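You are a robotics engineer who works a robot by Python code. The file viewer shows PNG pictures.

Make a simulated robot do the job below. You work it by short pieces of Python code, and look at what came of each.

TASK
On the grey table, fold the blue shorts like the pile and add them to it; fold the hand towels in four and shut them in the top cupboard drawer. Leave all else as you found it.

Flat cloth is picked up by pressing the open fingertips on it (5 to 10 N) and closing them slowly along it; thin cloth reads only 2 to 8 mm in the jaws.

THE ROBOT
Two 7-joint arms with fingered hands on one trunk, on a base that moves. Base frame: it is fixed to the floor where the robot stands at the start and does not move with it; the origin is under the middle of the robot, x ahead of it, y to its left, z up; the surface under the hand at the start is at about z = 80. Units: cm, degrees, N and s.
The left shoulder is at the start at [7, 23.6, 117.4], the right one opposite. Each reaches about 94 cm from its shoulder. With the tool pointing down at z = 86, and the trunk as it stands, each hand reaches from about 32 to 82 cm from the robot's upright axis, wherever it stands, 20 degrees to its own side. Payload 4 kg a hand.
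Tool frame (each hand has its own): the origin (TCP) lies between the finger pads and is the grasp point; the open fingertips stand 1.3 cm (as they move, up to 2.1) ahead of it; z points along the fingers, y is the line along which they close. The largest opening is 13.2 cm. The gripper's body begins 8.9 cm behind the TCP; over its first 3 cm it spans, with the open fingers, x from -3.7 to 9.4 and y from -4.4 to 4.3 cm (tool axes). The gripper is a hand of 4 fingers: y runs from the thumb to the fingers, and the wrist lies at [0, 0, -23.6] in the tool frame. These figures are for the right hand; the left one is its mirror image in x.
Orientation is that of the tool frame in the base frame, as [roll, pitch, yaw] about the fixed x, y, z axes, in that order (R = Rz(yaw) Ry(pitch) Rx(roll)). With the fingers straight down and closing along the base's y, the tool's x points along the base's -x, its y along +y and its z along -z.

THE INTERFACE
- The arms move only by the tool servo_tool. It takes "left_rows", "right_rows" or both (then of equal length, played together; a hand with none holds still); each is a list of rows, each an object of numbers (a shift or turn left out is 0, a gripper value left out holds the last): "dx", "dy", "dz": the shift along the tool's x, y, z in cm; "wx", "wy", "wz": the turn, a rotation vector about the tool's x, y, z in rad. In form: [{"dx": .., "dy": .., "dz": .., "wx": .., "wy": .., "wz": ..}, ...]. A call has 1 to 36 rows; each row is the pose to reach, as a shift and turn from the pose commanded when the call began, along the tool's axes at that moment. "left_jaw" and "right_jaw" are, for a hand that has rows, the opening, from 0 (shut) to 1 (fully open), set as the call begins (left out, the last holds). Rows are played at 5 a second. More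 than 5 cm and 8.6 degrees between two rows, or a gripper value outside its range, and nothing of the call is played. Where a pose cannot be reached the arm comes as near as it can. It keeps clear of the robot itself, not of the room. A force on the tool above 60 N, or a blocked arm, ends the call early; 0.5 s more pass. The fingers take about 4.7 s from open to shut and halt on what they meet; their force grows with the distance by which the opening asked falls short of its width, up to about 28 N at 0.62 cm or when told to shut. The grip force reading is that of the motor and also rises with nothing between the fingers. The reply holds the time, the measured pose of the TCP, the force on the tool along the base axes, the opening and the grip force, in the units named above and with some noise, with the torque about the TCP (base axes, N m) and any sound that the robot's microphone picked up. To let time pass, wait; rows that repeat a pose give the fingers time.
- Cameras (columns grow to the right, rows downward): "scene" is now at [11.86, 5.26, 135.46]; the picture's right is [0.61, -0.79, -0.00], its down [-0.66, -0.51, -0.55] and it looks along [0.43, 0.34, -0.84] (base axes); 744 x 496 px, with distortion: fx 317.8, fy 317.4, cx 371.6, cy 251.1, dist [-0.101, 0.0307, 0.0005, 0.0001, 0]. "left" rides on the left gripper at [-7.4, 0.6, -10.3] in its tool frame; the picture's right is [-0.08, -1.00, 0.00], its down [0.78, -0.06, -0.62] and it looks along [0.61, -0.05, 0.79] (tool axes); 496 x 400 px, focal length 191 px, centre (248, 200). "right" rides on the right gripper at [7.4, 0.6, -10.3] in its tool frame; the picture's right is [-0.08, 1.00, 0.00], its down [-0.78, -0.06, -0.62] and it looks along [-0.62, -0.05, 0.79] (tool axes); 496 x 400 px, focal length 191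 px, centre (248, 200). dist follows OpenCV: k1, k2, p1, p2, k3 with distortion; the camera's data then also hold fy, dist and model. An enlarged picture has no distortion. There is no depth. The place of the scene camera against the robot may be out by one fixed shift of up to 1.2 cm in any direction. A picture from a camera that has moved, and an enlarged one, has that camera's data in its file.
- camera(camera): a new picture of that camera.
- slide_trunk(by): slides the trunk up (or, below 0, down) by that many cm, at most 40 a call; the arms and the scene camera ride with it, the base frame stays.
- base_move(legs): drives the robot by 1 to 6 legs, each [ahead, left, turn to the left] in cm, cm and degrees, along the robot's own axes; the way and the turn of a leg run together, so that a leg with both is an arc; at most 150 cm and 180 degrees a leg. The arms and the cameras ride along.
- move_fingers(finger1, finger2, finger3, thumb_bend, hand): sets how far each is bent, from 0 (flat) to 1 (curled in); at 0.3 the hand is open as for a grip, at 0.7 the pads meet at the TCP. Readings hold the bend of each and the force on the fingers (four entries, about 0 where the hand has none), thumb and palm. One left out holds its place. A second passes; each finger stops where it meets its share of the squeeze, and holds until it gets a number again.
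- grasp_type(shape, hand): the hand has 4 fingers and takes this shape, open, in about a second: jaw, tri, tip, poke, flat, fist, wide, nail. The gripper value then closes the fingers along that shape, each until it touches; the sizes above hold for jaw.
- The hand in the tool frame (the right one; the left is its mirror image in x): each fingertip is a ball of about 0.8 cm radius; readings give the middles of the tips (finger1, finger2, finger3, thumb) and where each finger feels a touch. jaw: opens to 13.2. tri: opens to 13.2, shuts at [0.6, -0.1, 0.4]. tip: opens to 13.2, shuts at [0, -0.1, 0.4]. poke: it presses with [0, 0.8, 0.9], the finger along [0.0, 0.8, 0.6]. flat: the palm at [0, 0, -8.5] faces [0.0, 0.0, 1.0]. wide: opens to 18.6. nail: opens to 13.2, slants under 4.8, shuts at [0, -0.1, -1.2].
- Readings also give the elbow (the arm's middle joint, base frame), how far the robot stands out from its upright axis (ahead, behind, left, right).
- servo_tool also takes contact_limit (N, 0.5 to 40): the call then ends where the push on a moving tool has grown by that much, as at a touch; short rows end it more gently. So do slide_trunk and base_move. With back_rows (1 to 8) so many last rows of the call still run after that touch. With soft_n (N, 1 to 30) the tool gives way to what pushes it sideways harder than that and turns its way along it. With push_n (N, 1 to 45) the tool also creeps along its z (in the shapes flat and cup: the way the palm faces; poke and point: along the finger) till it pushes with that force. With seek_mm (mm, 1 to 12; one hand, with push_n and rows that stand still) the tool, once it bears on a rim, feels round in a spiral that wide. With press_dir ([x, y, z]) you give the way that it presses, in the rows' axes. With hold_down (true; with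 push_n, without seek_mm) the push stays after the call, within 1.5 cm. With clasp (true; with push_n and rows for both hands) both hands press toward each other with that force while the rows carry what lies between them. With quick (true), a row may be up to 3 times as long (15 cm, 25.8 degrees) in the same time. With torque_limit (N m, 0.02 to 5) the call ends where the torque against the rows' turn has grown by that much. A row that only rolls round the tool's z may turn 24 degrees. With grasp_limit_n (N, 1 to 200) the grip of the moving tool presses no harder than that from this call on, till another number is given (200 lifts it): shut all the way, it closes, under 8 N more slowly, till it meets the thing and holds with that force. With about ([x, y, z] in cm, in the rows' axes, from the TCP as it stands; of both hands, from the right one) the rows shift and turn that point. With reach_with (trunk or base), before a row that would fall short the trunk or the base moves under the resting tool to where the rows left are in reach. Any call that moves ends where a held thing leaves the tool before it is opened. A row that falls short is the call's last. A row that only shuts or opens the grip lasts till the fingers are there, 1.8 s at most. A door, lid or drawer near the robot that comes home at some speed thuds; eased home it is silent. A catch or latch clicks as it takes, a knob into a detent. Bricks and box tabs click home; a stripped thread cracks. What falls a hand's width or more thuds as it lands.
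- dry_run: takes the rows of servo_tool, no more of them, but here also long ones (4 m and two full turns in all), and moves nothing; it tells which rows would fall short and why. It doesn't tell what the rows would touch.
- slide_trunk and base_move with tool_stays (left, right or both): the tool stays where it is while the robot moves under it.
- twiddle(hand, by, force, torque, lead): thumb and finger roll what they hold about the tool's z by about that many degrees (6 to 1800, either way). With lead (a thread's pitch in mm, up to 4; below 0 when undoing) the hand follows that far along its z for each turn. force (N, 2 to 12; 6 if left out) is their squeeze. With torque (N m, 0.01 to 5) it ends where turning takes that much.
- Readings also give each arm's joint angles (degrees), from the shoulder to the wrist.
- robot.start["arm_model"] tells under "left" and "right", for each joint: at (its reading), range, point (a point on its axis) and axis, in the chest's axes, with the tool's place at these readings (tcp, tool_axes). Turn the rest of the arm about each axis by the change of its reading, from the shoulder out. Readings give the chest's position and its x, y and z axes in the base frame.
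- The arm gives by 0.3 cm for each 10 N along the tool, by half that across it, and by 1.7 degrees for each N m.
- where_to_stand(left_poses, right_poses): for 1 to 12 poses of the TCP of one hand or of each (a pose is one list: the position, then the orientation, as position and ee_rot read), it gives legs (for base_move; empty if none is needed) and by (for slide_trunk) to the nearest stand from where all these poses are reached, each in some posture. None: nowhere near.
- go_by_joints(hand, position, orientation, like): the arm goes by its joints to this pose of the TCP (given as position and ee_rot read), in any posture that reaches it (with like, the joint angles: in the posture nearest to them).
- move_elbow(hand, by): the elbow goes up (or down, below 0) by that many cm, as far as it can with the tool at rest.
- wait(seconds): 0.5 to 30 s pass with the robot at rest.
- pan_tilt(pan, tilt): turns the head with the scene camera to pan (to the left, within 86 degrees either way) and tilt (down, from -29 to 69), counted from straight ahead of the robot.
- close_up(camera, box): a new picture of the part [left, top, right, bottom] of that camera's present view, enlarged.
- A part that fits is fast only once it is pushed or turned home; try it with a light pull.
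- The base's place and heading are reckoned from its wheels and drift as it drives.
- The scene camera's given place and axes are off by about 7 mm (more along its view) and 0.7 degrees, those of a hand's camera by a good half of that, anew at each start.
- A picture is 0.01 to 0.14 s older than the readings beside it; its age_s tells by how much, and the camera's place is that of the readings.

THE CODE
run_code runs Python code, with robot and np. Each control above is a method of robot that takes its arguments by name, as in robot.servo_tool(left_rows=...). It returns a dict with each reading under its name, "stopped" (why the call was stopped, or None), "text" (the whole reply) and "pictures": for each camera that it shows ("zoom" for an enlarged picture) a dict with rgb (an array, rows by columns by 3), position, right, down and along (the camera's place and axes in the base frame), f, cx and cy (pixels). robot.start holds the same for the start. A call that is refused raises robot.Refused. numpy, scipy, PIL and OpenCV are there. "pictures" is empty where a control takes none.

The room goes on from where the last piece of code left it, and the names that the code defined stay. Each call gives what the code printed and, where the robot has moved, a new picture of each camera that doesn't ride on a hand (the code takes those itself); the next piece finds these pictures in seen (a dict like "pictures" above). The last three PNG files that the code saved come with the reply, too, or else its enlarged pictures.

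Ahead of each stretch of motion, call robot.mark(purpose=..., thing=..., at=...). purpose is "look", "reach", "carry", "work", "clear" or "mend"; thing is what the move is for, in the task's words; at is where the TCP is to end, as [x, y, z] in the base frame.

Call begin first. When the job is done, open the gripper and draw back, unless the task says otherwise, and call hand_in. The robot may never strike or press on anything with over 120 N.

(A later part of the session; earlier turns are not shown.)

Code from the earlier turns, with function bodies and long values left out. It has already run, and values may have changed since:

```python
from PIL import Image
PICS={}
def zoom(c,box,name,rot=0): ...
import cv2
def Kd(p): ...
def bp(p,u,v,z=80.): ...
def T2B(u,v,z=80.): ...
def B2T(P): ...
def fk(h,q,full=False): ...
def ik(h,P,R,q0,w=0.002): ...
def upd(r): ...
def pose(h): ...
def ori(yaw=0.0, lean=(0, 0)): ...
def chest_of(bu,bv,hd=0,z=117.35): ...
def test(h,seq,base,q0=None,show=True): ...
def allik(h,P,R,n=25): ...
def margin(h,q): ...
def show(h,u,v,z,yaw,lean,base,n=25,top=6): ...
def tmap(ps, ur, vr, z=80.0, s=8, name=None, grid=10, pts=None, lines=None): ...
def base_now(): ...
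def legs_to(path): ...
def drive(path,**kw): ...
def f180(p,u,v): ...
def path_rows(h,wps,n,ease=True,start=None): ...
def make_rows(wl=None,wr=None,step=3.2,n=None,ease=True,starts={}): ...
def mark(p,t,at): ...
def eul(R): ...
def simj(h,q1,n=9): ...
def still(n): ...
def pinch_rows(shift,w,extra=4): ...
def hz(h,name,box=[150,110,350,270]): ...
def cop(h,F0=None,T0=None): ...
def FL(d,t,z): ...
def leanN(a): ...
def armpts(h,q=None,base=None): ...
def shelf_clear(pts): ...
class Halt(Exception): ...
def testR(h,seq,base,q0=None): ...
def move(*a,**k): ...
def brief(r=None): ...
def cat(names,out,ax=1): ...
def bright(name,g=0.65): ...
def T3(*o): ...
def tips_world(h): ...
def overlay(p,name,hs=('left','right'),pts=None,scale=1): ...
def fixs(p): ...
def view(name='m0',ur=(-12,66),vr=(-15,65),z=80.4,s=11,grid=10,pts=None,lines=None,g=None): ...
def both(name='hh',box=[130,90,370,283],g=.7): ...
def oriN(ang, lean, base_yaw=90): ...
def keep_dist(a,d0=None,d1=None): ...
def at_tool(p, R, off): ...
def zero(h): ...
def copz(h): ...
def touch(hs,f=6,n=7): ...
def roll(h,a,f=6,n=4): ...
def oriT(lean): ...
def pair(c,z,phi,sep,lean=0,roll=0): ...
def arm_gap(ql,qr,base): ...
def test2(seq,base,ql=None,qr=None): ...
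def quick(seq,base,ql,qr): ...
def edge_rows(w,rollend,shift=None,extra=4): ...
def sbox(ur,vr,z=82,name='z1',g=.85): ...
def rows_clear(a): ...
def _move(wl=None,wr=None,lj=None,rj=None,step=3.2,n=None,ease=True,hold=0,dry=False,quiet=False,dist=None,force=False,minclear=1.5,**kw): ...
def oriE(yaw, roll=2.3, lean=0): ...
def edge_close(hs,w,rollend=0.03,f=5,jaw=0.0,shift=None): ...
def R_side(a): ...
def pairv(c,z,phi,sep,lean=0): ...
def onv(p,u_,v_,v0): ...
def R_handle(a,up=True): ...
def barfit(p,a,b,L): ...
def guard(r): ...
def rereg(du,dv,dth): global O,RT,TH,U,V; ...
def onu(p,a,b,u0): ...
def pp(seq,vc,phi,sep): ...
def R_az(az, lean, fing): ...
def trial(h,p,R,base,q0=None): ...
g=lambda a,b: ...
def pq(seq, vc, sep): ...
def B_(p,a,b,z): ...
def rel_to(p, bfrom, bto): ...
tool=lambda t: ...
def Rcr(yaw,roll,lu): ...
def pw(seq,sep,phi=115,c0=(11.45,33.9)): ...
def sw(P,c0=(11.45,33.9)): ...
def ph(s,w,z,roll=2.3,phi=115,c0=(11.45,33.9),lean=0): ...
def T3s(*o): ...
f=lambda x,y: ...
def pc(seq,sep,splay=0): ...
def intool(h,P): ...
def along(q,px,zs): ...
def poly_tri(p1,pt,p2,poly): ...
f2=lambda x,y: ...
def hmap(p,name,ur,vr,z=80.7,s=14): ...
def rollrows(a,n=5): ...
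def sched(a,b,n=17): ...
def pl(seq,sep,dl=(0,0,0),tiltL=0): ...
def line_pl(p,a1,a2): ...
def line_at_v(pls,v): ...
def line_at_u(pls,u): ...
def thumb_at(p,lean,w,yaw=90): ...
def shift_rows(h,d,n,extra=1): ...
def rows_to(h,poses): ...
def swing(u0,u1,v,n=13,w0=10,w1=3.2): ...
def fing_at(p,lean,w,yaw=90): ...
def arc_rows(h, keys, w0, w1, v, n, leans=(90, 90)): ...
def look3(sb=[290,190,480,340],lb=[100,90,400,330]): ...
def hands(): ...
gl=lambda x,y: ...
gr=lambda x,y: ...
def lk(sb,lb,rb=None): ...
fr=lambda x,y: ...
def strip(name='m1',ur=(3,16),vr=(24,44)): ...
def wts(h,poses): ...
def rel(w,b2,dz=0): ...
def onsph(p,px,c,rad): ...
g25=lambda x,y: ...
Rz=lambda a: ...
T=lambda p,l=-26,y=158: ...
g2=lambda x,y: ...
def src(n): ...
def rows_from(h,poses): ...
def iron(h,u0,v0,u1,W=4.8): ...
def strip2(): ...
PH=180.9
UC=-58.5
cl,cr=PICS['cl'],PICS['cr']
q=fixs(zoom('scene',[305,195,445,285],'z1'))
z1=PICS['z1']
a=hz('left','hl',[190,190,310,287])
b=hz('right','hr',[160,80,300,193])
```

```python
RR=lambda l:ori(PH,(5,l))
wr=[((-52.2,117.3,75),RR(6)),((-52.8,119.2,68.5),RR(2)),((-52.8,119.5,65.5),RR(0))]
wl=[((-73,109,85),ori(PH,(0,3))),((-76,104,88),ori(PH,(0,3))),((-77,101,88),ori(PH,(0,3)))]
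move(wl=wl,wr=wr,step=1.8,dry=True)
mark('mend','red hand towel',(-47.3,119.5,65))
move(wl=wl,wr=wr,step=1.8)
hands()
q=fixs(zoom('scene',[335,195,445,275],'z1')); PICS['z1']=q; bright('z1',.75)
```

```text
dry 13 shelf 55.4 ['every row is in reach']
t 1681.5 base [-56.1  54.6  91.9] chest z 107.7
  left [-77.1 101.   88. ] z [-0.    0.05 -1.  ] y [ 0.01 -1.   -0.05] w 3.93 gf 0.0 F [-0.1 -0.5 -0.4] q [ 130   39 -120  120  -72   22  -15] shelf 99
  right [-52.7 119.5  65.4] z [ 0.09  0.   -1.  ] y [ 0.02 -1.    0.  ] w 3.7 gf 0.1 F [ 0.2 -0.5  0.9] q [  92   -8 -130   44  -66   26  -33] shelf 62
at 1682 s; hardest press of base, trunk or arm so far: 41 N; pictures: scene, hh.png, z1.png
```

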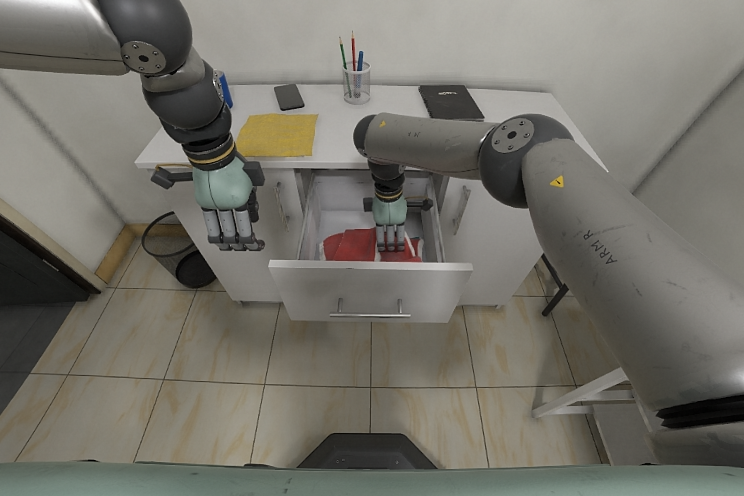

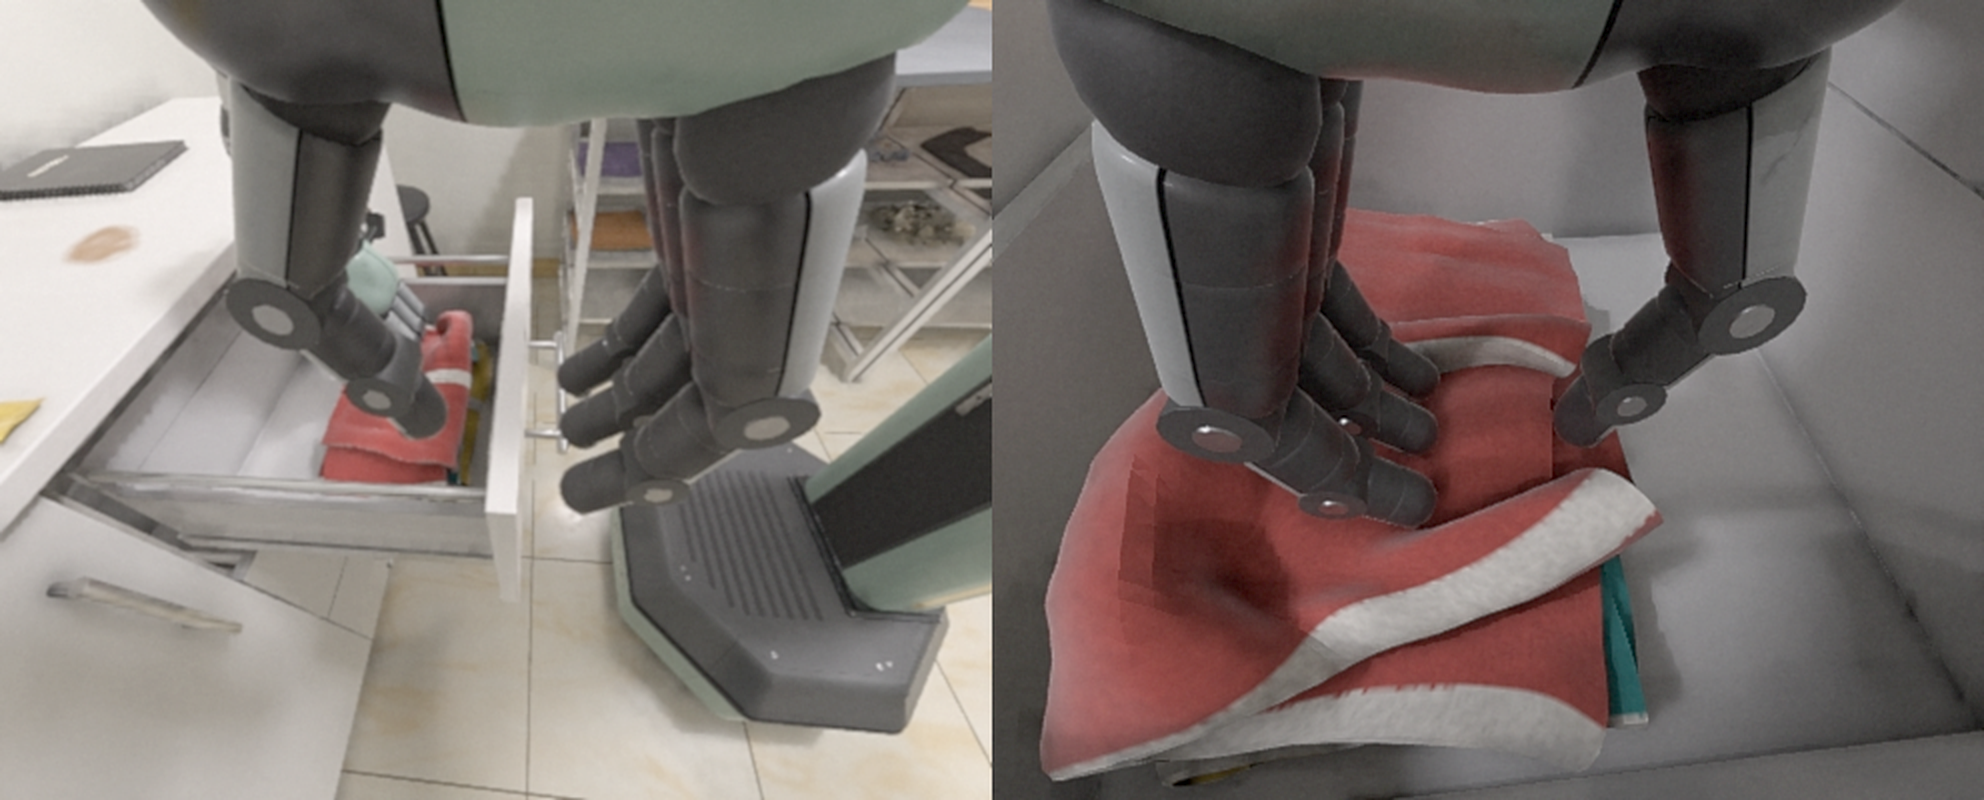

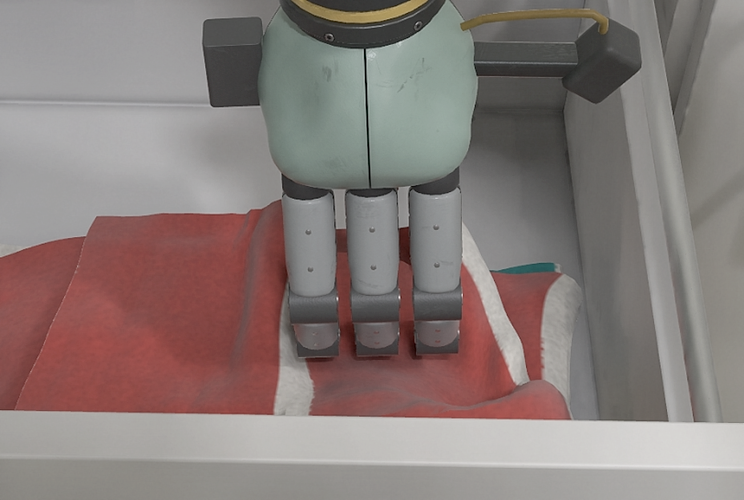

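```python
wr=[((-50.3,119.1,65.4),RR(0)),((-47.5,118.9,65.25),ori(PH,(6,0)))]
move(wr=wr,step=0.9,contact_limit=8)
hands()
q=fixs(zoom('scene',[335,195,445,275],'z1')); PICS['z1']=q; bright('z1',.75)
```

```text
t 1684.4 base [-56.1  54.6  91.9] chest z 107.7
  left [-77.1 101.   88. ] z [-0.    0.05 -1.  ] y [ 0.01 -1.   -0.05] w 3.93 gf 0.1 F [ 0.2 -0.6 -0.5] q [ 130   40 -120  120  -72   22  -15] shelf 99
  right [-47.5 118.9  65.3] z [ 0.1  -0.01 -0.99] y [ 0.01 -1.    0.01] w 3.7 gf 0.2 F [-0.4 -0.3  1. ] q [  93    1 -128   54  -65   21  -32] shelf 62
at 1685 s; hardest press of base, trunk or arm so far: 41 N; pictures: scene, hh.png, z1.png
```

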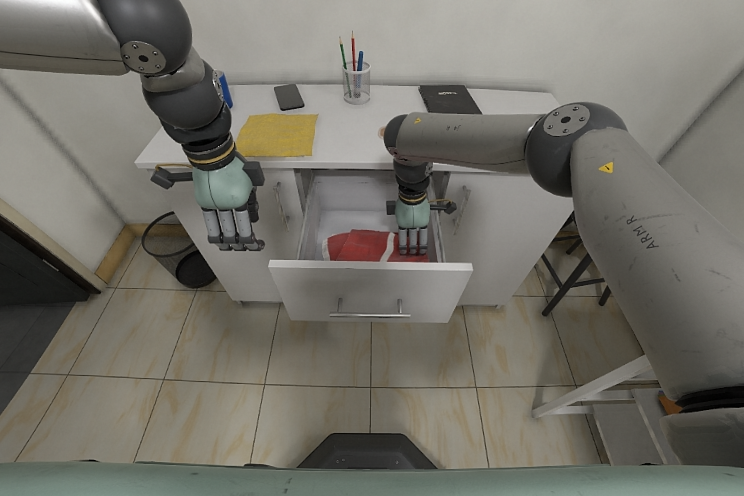

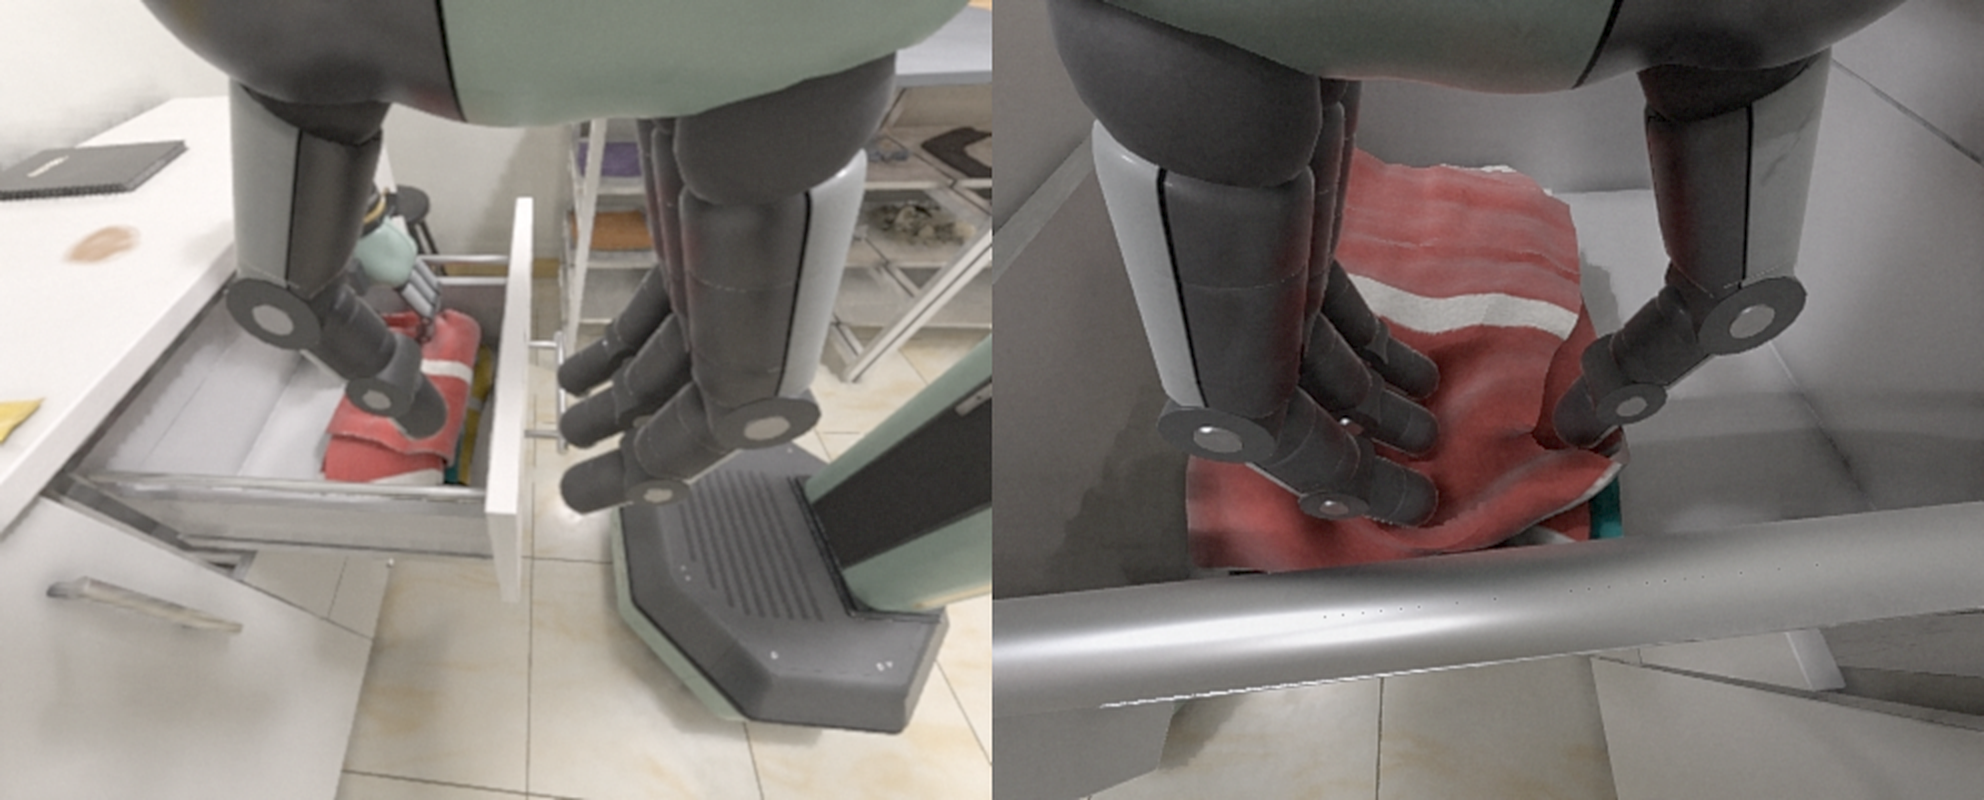

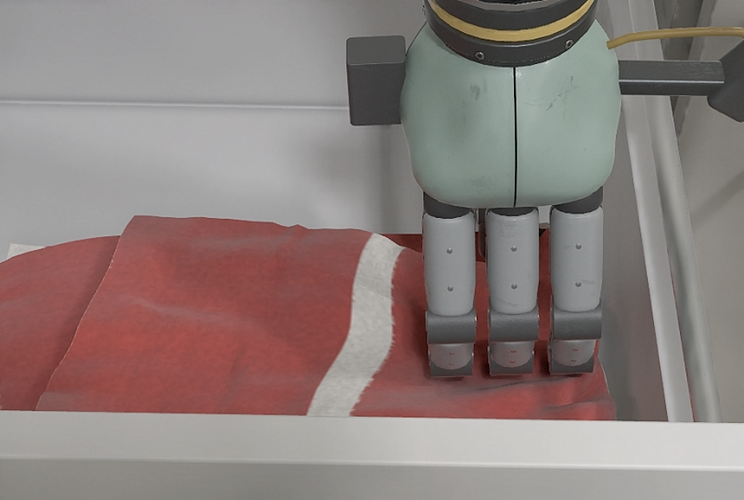

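```python
wr=[((-47.9,119.0,68),ori(PH,(6,0))),((-48.6,117,75),ori(PH,(5,4))),((-49,114.5,79),ori(PH,(4,4)))]
mark('clear','red hand towel',(-49,114.5,79))
move(wr=wr,step=1.8)
hands()
cl,cr=PICS['cl'],PICS['cr']
b=hz('right','hr',[160,70,320,200]); Image.fromarray(b).resize((992,800),Image.LANCZOS).save('hr.png'); bright('hr',.7)
q=fixs(zoom('scene',[305,195,445,285],'z1')); PICS['z1']=q; bright('z1',.75)
```

```text
t 1687.7 base [-56.1  54.6  91.9] chest z 107.7
  left [-77.1 101.   88. ] z [-0.    0.05 -1.  ] y [ 0.01 -1.   -0.05] w 3.93 gf 0.1 F [ 0.2 -0.4 -0.6] q [ 130   40 -120  120  -72   22  -15] shelf 99
  right [-49.  114.5  79. ] z [ 0.08  0.07 -0.99] y [ 0.02 -1.   -0.07] w 3.7 gf 0.0 F [ 0.5 -0.5  0.5] q [ 109   12 -116   82  -74   16  -21] shelf 55
at 1688 s; hardest press of base, trunk or arm so far: 41 N; pictures: scene, hh.png, hr.png, z1.png
```

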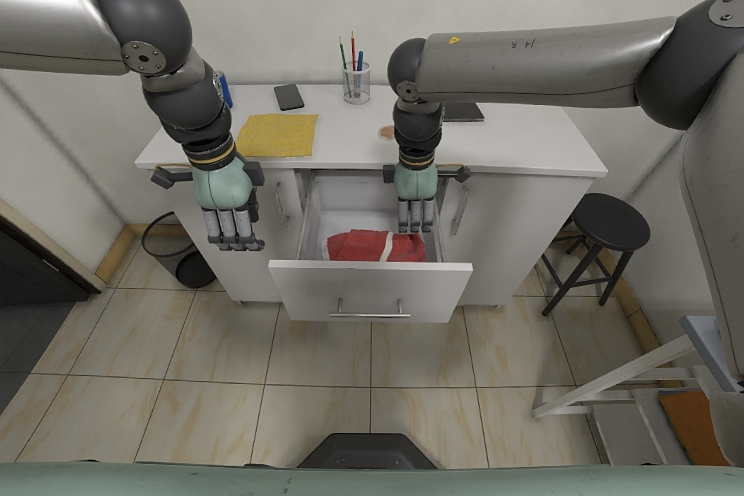

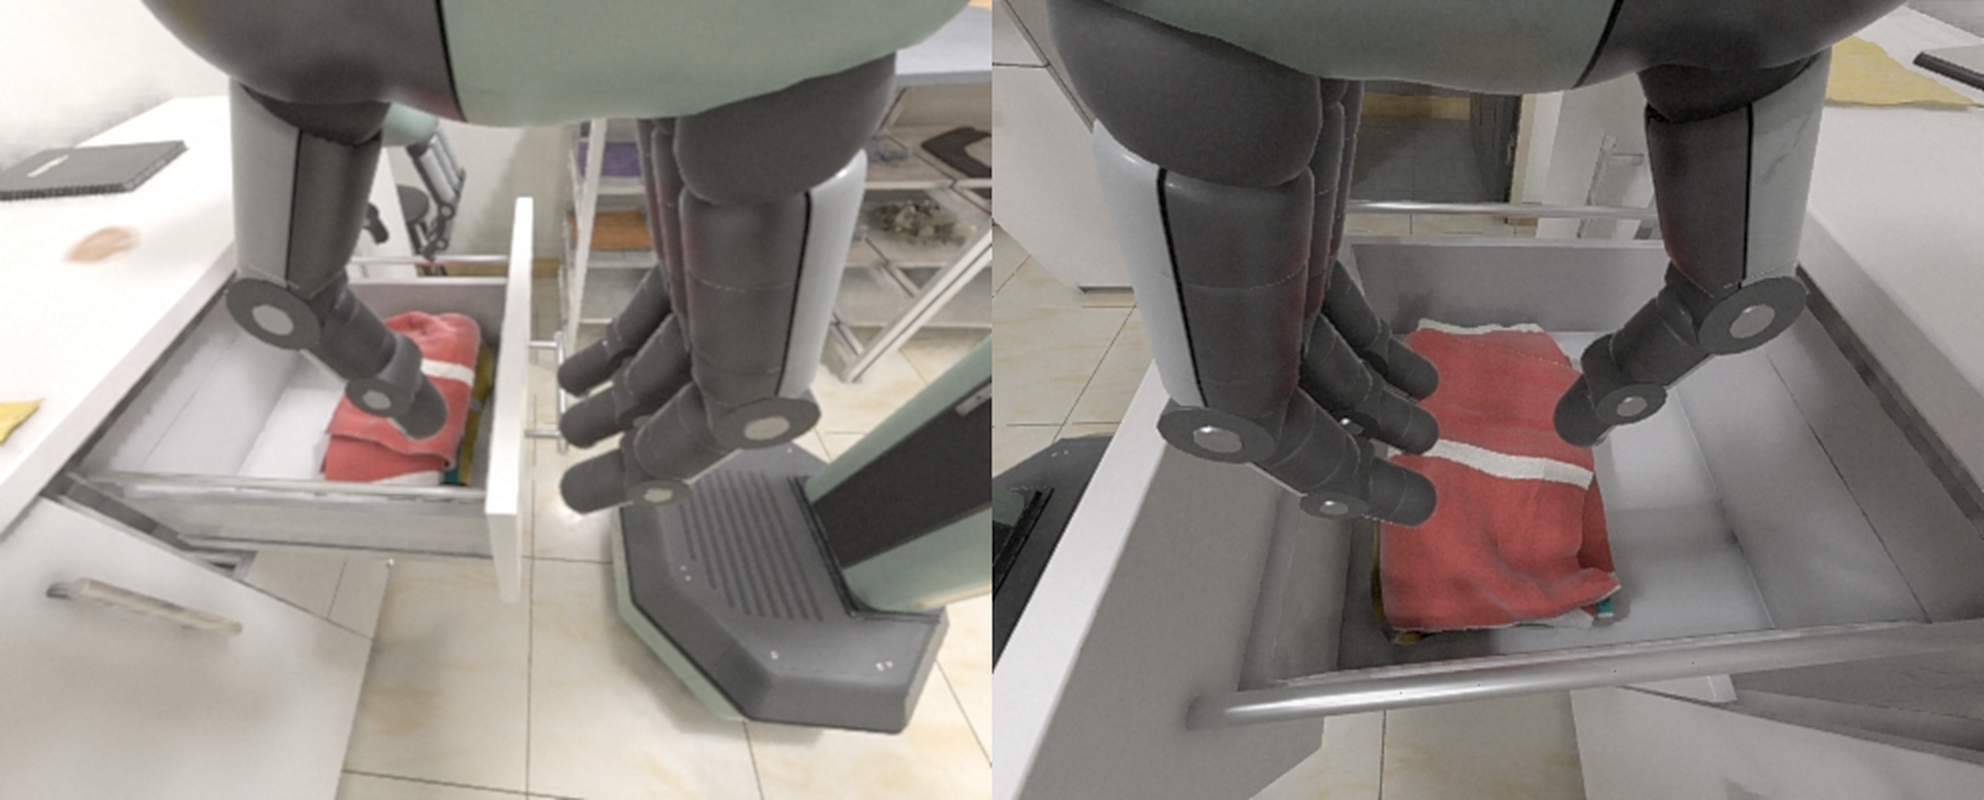

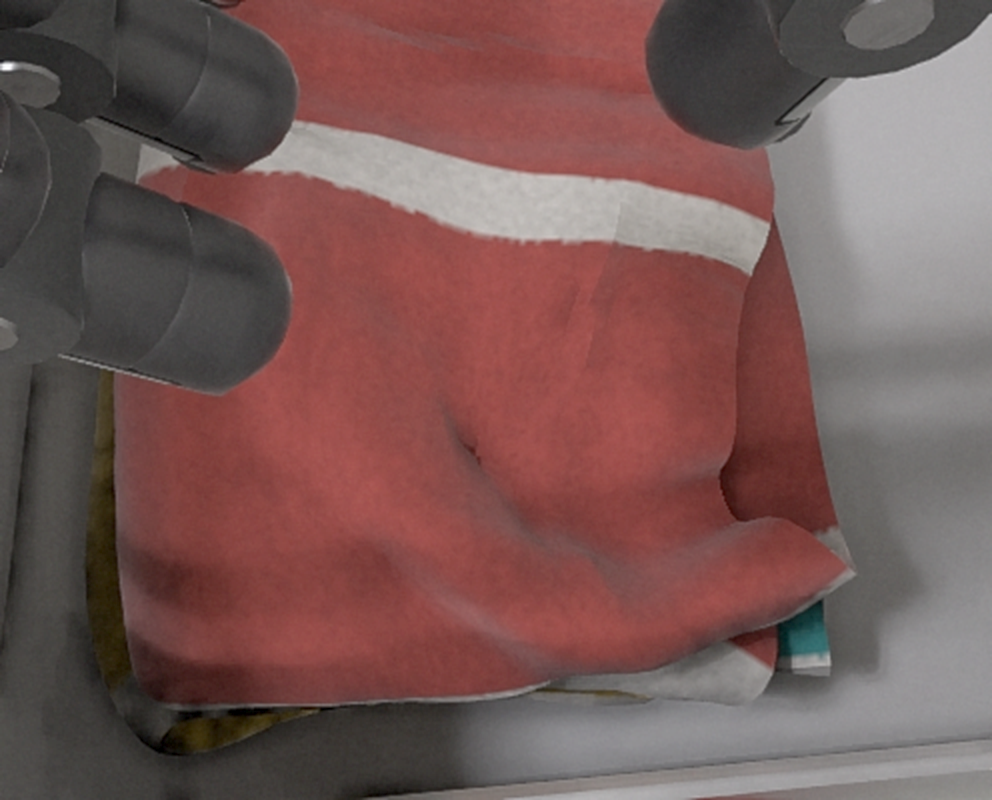

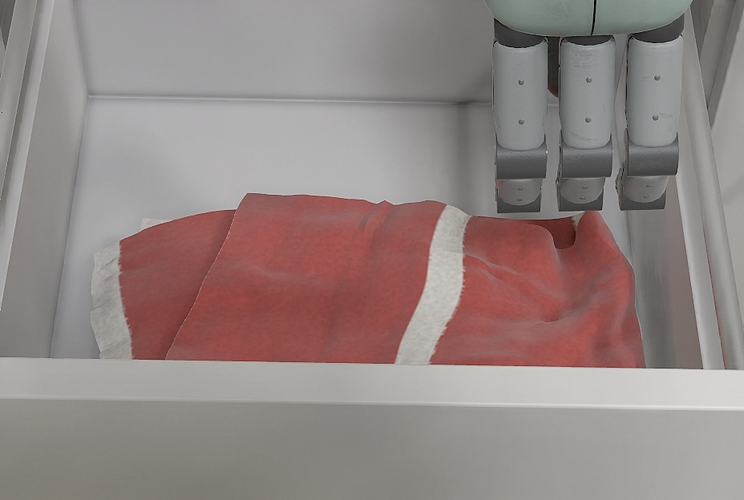

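```python
z1=PICS['z1']
a=hz('left','hl',[245,135,345,255]); Image.fromarray(a).resize((992,800),Image.LANCZOS).save('hl.png'); bright('hl',.75)
print('plain corner',T3((z1,247,194),(cl,*f2(326,431))),'plain front',T3((cr,*fr(1405,338)),(cl,*f2(457,458))))
print('white upper',B2T(bp(z1,95,252,z=61.3)).round(1),'white lower',B2T(bp(z1,143,219,z=61)).round(1))
print('stripe back',T3((z1,455,208),(cr,*fr(1590,478))),'corner',T3((z1,585,213),(cr,*fr(1619,585))))
for q in [(247,194),(215,260),(168,358),(385,203),(455,208),(412,360),(560,225)]: print(q,B2T(bp(z1,*q,z=63.6)).round(1))
tmap([cr],(-76,-38),(100,136),z=63.6,s=22,name='mb',grid=5); bright('mb',.75)
```

```text
plain corner (array([-61.7, 124.2,  62.1]), array([0.9, 0.9])) plain front (array([-66. , 108.2,  63.9]), array([1.1, 1.1]))
white upper [-69.  122.   61.3] white lower [-66.9 124.5  61. ]
stripe back (array([-51.5, 122.3,  65.7]), array([0.6, 0.6])) corner (array([-45. , 123.5,  64. ]), array([0.6, 0.6]))
(247, 194) [-61.4 124.1  63.6]
(215, 260) [-62.7 119.8  63.6]
(168, 358) [-64.4 113.9  63.6]
(385, 203) [-54.5 123.7  63.6]
(455, 208) [-51.  123.5  63.6]
(412, 360) [-53.1 114.1  63.6]
(560, 225) [-45.8 122.6  63.6]
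at 1688 s; hardest press of base, trunk or arm so far: 41 N; pictures: hl.png, mb.png
```

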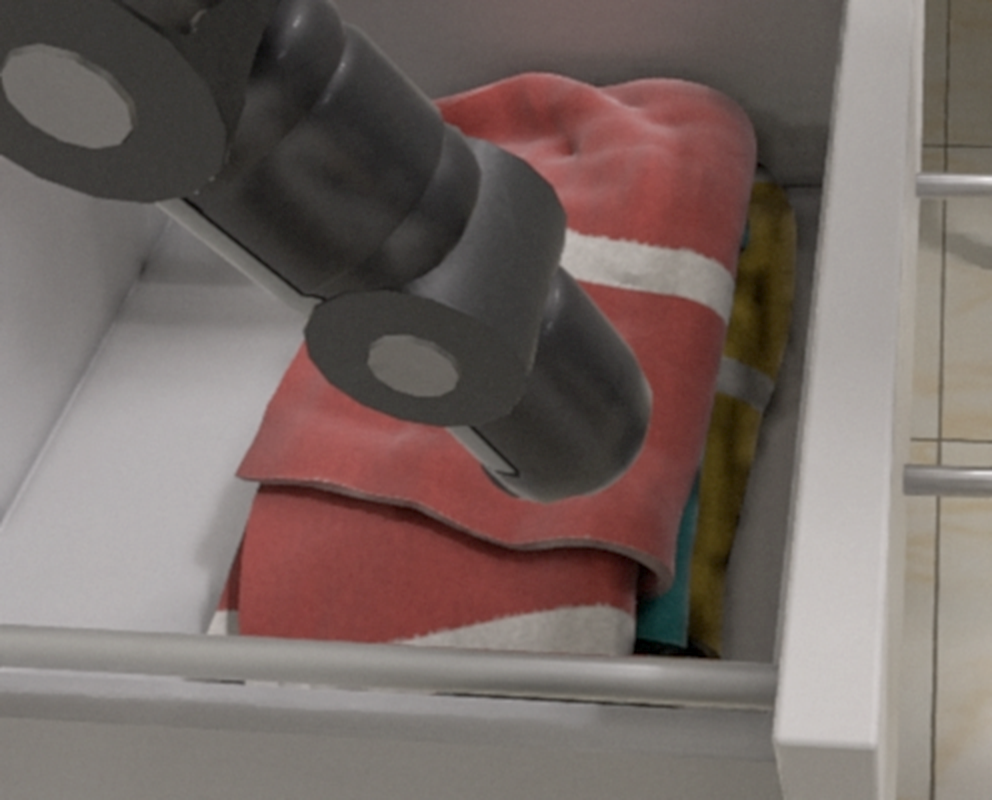

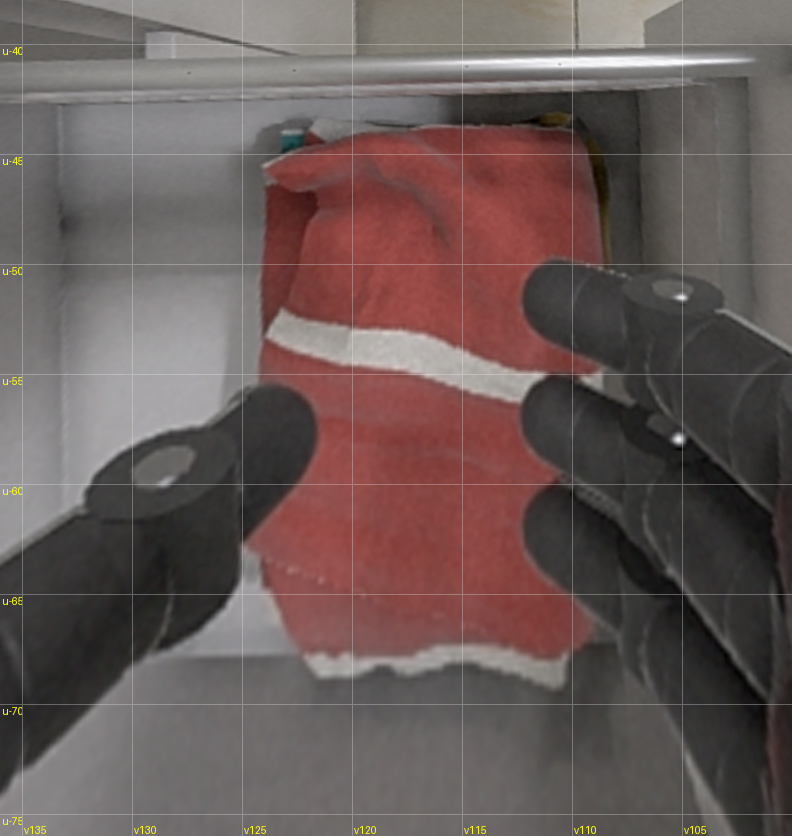

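```python
wr=[((-55,118,72),ori(PH,(3,4))),((-57.3,119.6,67.5),ori(PH,(3,1))),((-57.3,119.7,64.9),ori(PH,(3,0)))]
mark('mend','red hand towel',(-60.8,119.5,64))
move(wr=wr,step=1.8)
zero('right')
r=guard(upd(robot.servo_tool(right_rows=still(6),push_n=1.5))); brief(r)
hands()
```

```text
t 1691.2 base [-56.1  54.6  91.9] chest z 107.7
  left [-77.1 101.   88. ] z [-0.    0.05 -1.  ] y [ 0.01 -1.   -0.05] w 3.93 gf 0.0 F [ 0.6 -0.5 -0.4] q [ 130   39 -120  120  -72   22  -15] shelf 99
  right [-57.4 119.8  65. ] z [ 0.05  0.   -1.  ] y [ 0.02 -1.   -0.  ] w 3.66 gf 0.1 F [ 0.1 -0.3  1. ] q [  88  -16 -133   30  -66   32  -35] shelf 62
t 1692.7 base [-56.1  54.6  91.9] chest z 107.7
  left [-77.1 101.   88. ] z [-0.    0.05 -1.  ] y [ 0.01 -1.   -0.05] w 3.93 gf 0.0 F [ 0.5 -0.5 -0.4] q [ 130   39 -120  120  -72   22  -15] shelf 99
  right [-57.4 119.7  65. ] z [ 0.05  0.   -1.  ] y [ 0.02 -1.   -0.  ] w 3.66 gf 0.1 F [ 0.2 -0.3  1.1] q [  88  -16 -133   30  -66   32  -35] shelf 62
at 1693 s; hardest press of base, trunk or arm so far: 41 N; pictures: scene, hh.png
```

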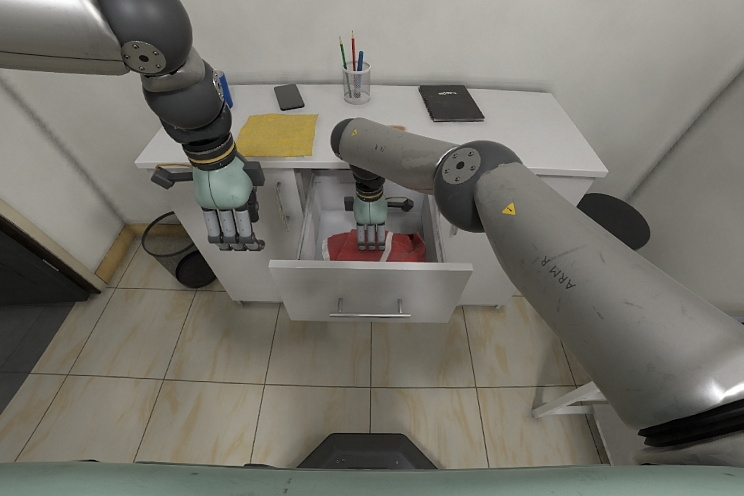

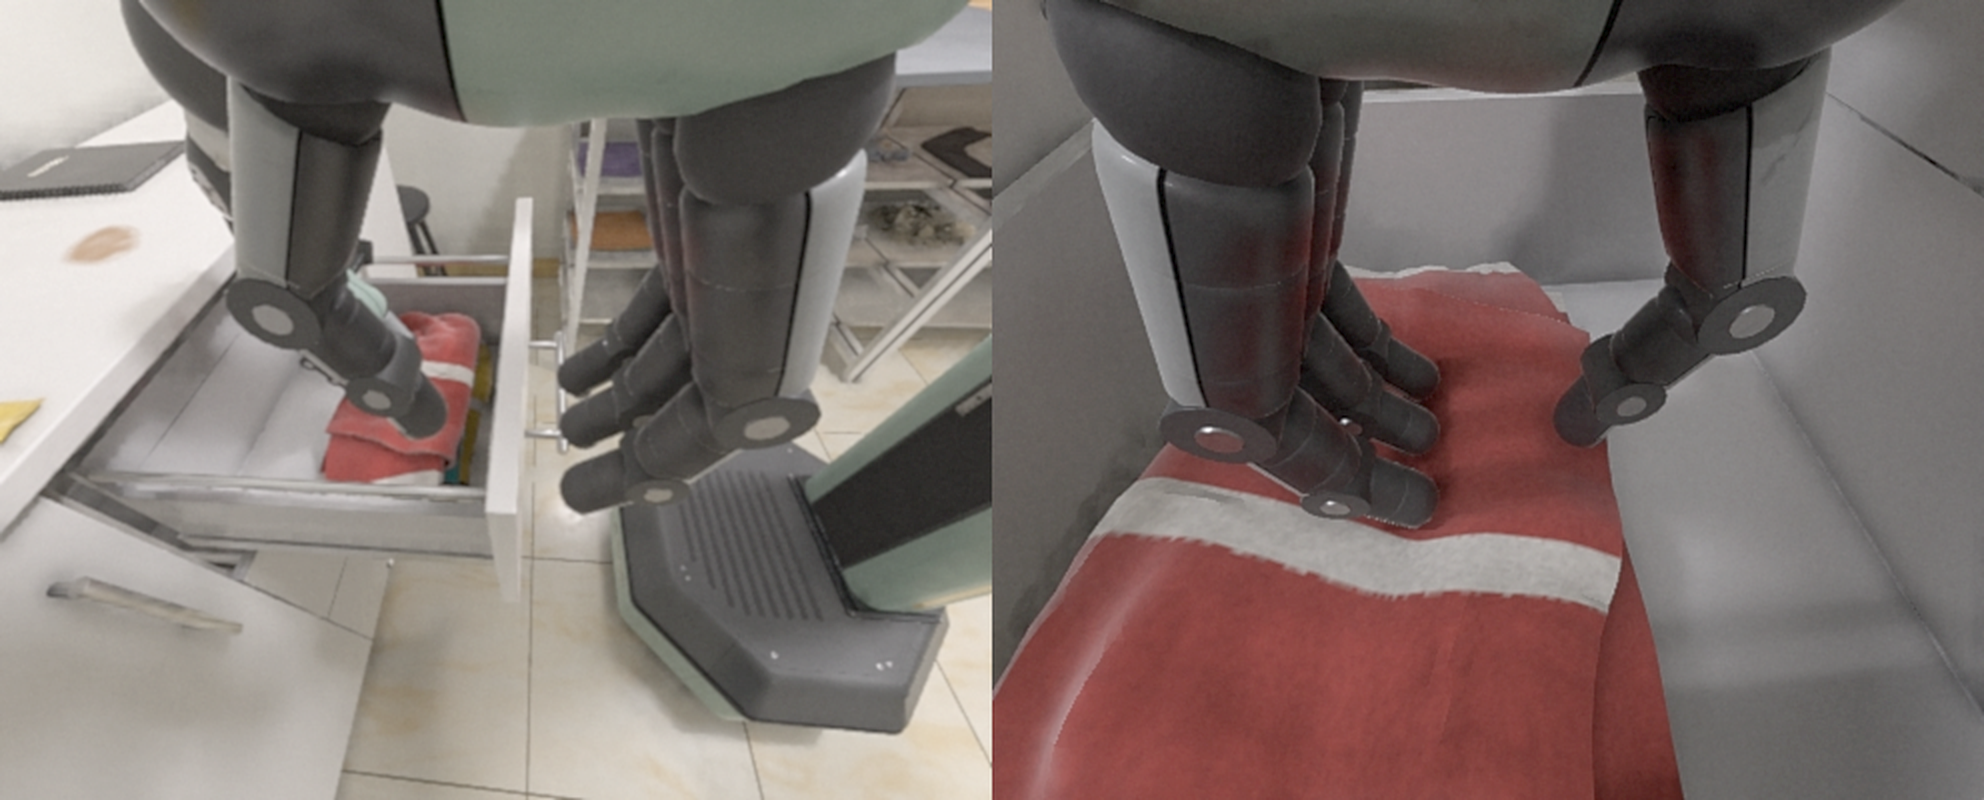

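```python
wr=[((-57.6,119.5,64.3),ori(PH,(3,-2))),((-59.3,119.3,64.0),ori(PH+3,(4,-2))),((-60.9,119.1,63.8),ori(PH+7,(5,-2)))]
r=move(wr=wr,step=0.7,dry=True)
if 'fall short' not in r['text']:
    move(wr=wr,step=0.7)
    hands()
    q=fixs(zoom('scene',[305,195,445,285],'z1')); PICS['z1']=q; bright('z1',.75)
```

```text
dry 10 shelf 61.8 ['right hand would fall short: row 5, 6, 7, 8, 9, 10 (row 5: joint 3 at its end (1 is at the shoulder); short by 0.7 cm and 1.0 degrees; another posture of the arm reaches the last pose; with reach_with the robot looks for a place from which the rows are in reach)']
at 1693 s; hardest press of base, trunk or arm so far: 41 N; pictures: scene
```

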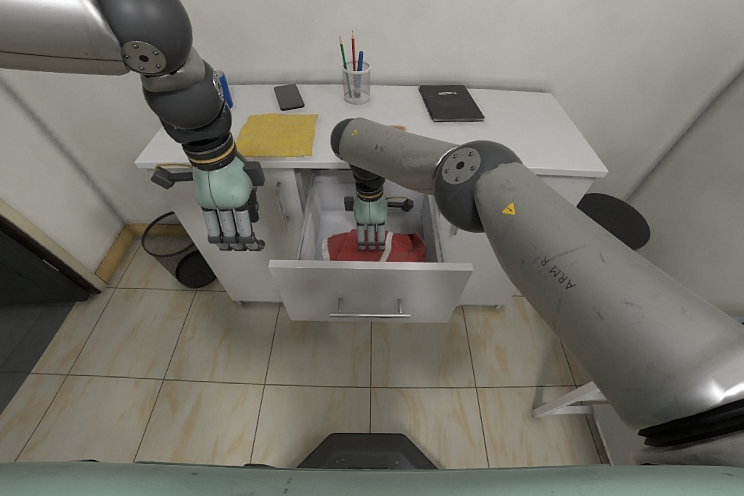

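```python
wr=[((-57.6,119.5,64.3),ori(PH,(1,0))),((-59.3,119.3,64.0),ori(PH+3,(-2,0))),((-60.9,119.1,63.8),ori(PH+7,(-5,0)))]
r=move(wr=wr,step=0.7,dry=True)
if 'fall short' not in r['text']:
    move(wr=wr,step=0.7)
    hands()
    q=fixs(zoom('scene',[305,195,445,285],'z1')); PICS['z1']=q; bright('z1',.75)
```

```text
dry 11 shelf 61.8 ['every row is in reach']
t 1695.3 base [-56.1  54.6  91.9] chest z 107.7
  left [-77.1 101.   88. ] z [-0.    0.05 -1.  ] y [ 0.01 -1.   -0.05] w 3.93 gf 0.1 F [ 0.4 -0.4 -0.4] q [ 130   39 -120  120  -72   22  -15] shelf 99
  right [-60.8 119.   63.9] z [-0.09 -0.   -1.  ] y [ 0.13 -0.99 -0.01] w 3.63 gf 0.0 F [ 2.4 -0.4  3.6] q [  87  -12 -126   37  -60   28  -38] shelf 62
at 1696 s; hardest press of base, trunk or arm so far: 41 N; pictures: scene, hh.png, z1.png
```

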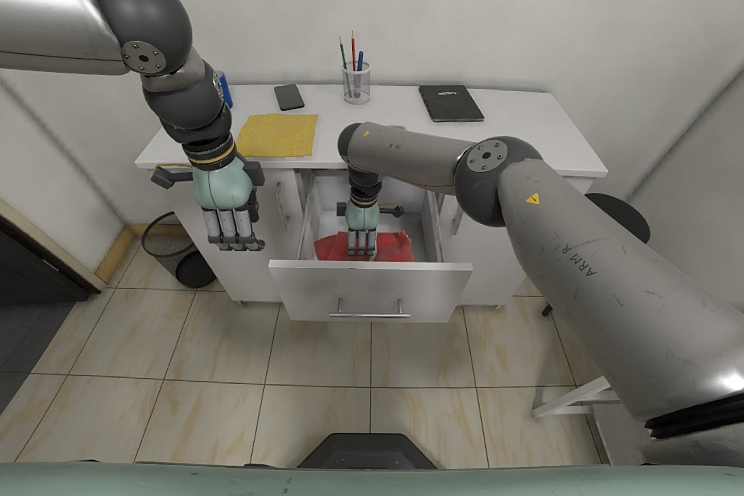

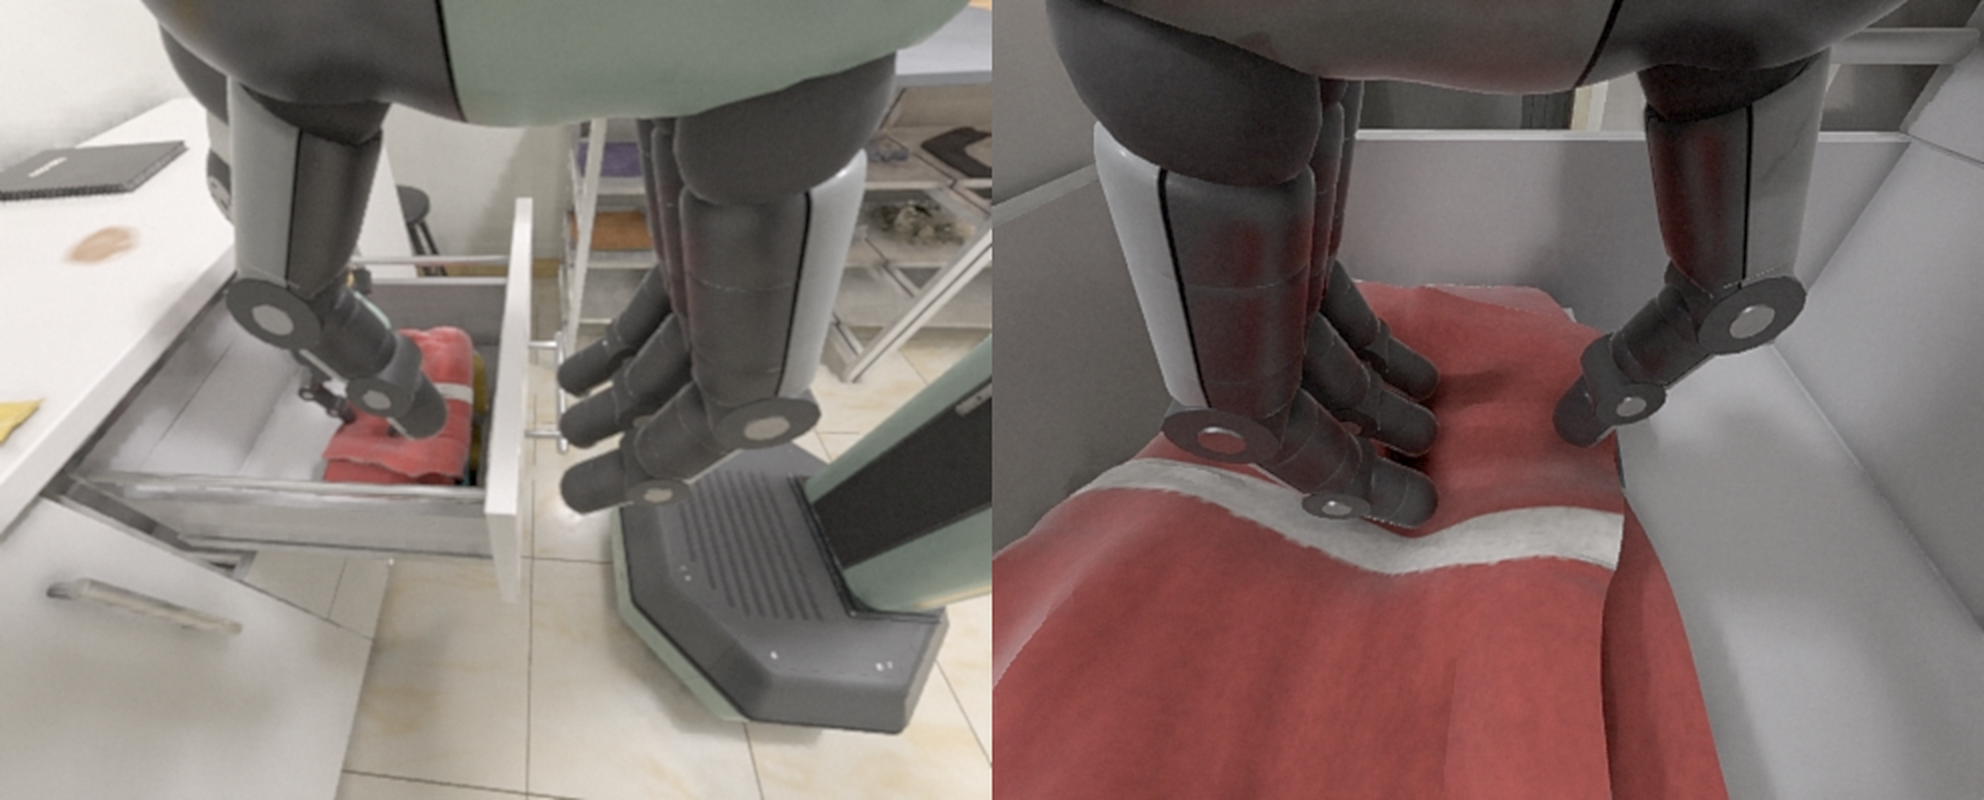

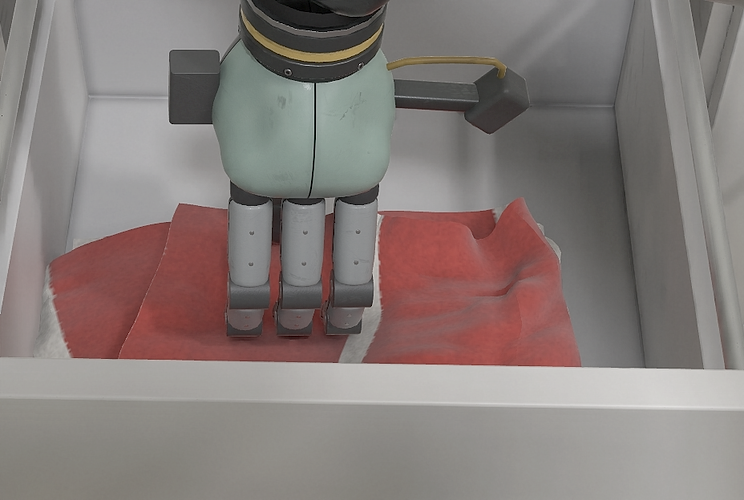

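```python
wr=[((-59.2,119.3,63.9),ori(PH+3,(-3,0))),((-57.2,119.5,63.95),ori(PH,(-2,0)))]
mark('mend','red hand towel',(-57.2,119.5,64.7))
move(wr=wr,step=0.7)
move(wr=[((-57.2,119.5,64.7),ori(PH,(-2,0)))],step=0.4,hold=2)
hands()
q=fixs(zoom('scene',[305,195,445,285],'z1')); PICS['z1']=q; bright('z1',.75)
```

```text
t 1697.8 base [-56.1  54.6  91.9] chest z 107.7
  left [-77.1 101.   88. ] z [-0.    0.05 -1.  ] y [ 0.01 -1.   -0.05] w 3.93 gf 0.0 F [ 0.3 -0.6 -0.2] q [ 130   39 -120  120  -72   22  -15] shelf 99
  right [-57.3 119.5  63.8] z [-0.04 -0.   -1.  ] y [ 0.02 -1.    0.  ] w 3.76 gf 0.1 F [-1.2 -0.5  3.2] q [  87   -9 -125   38  -63   26  -35] shelf 62
t 1699.3 base [-56.1  54.6  91.9] chest z 107.7
  left [-77.1 101.   88. ] z [-0.    0.05 -1.  ] y [ 0.01 -1.   -0.05] w 3.93 gf 0.1 F [ 0.3 -0.6 -0.2] q [ 130   39 -120  120  -72   22  -15] shelf 99
  right [-57.1 119.5  64.6] z [-0.04  0.   -1.  ] y [ 0.01 -1.   -0.  ] w 3.76 gf 0.1 F [-0.1 -0.3  1.1] q [  89   -8 -123   41  -63   24  -34] shelf 62
at 1700 s; hardest press of base, trunk or arm so far: 41 N; pictures: scene, hh.png, z1.png
```

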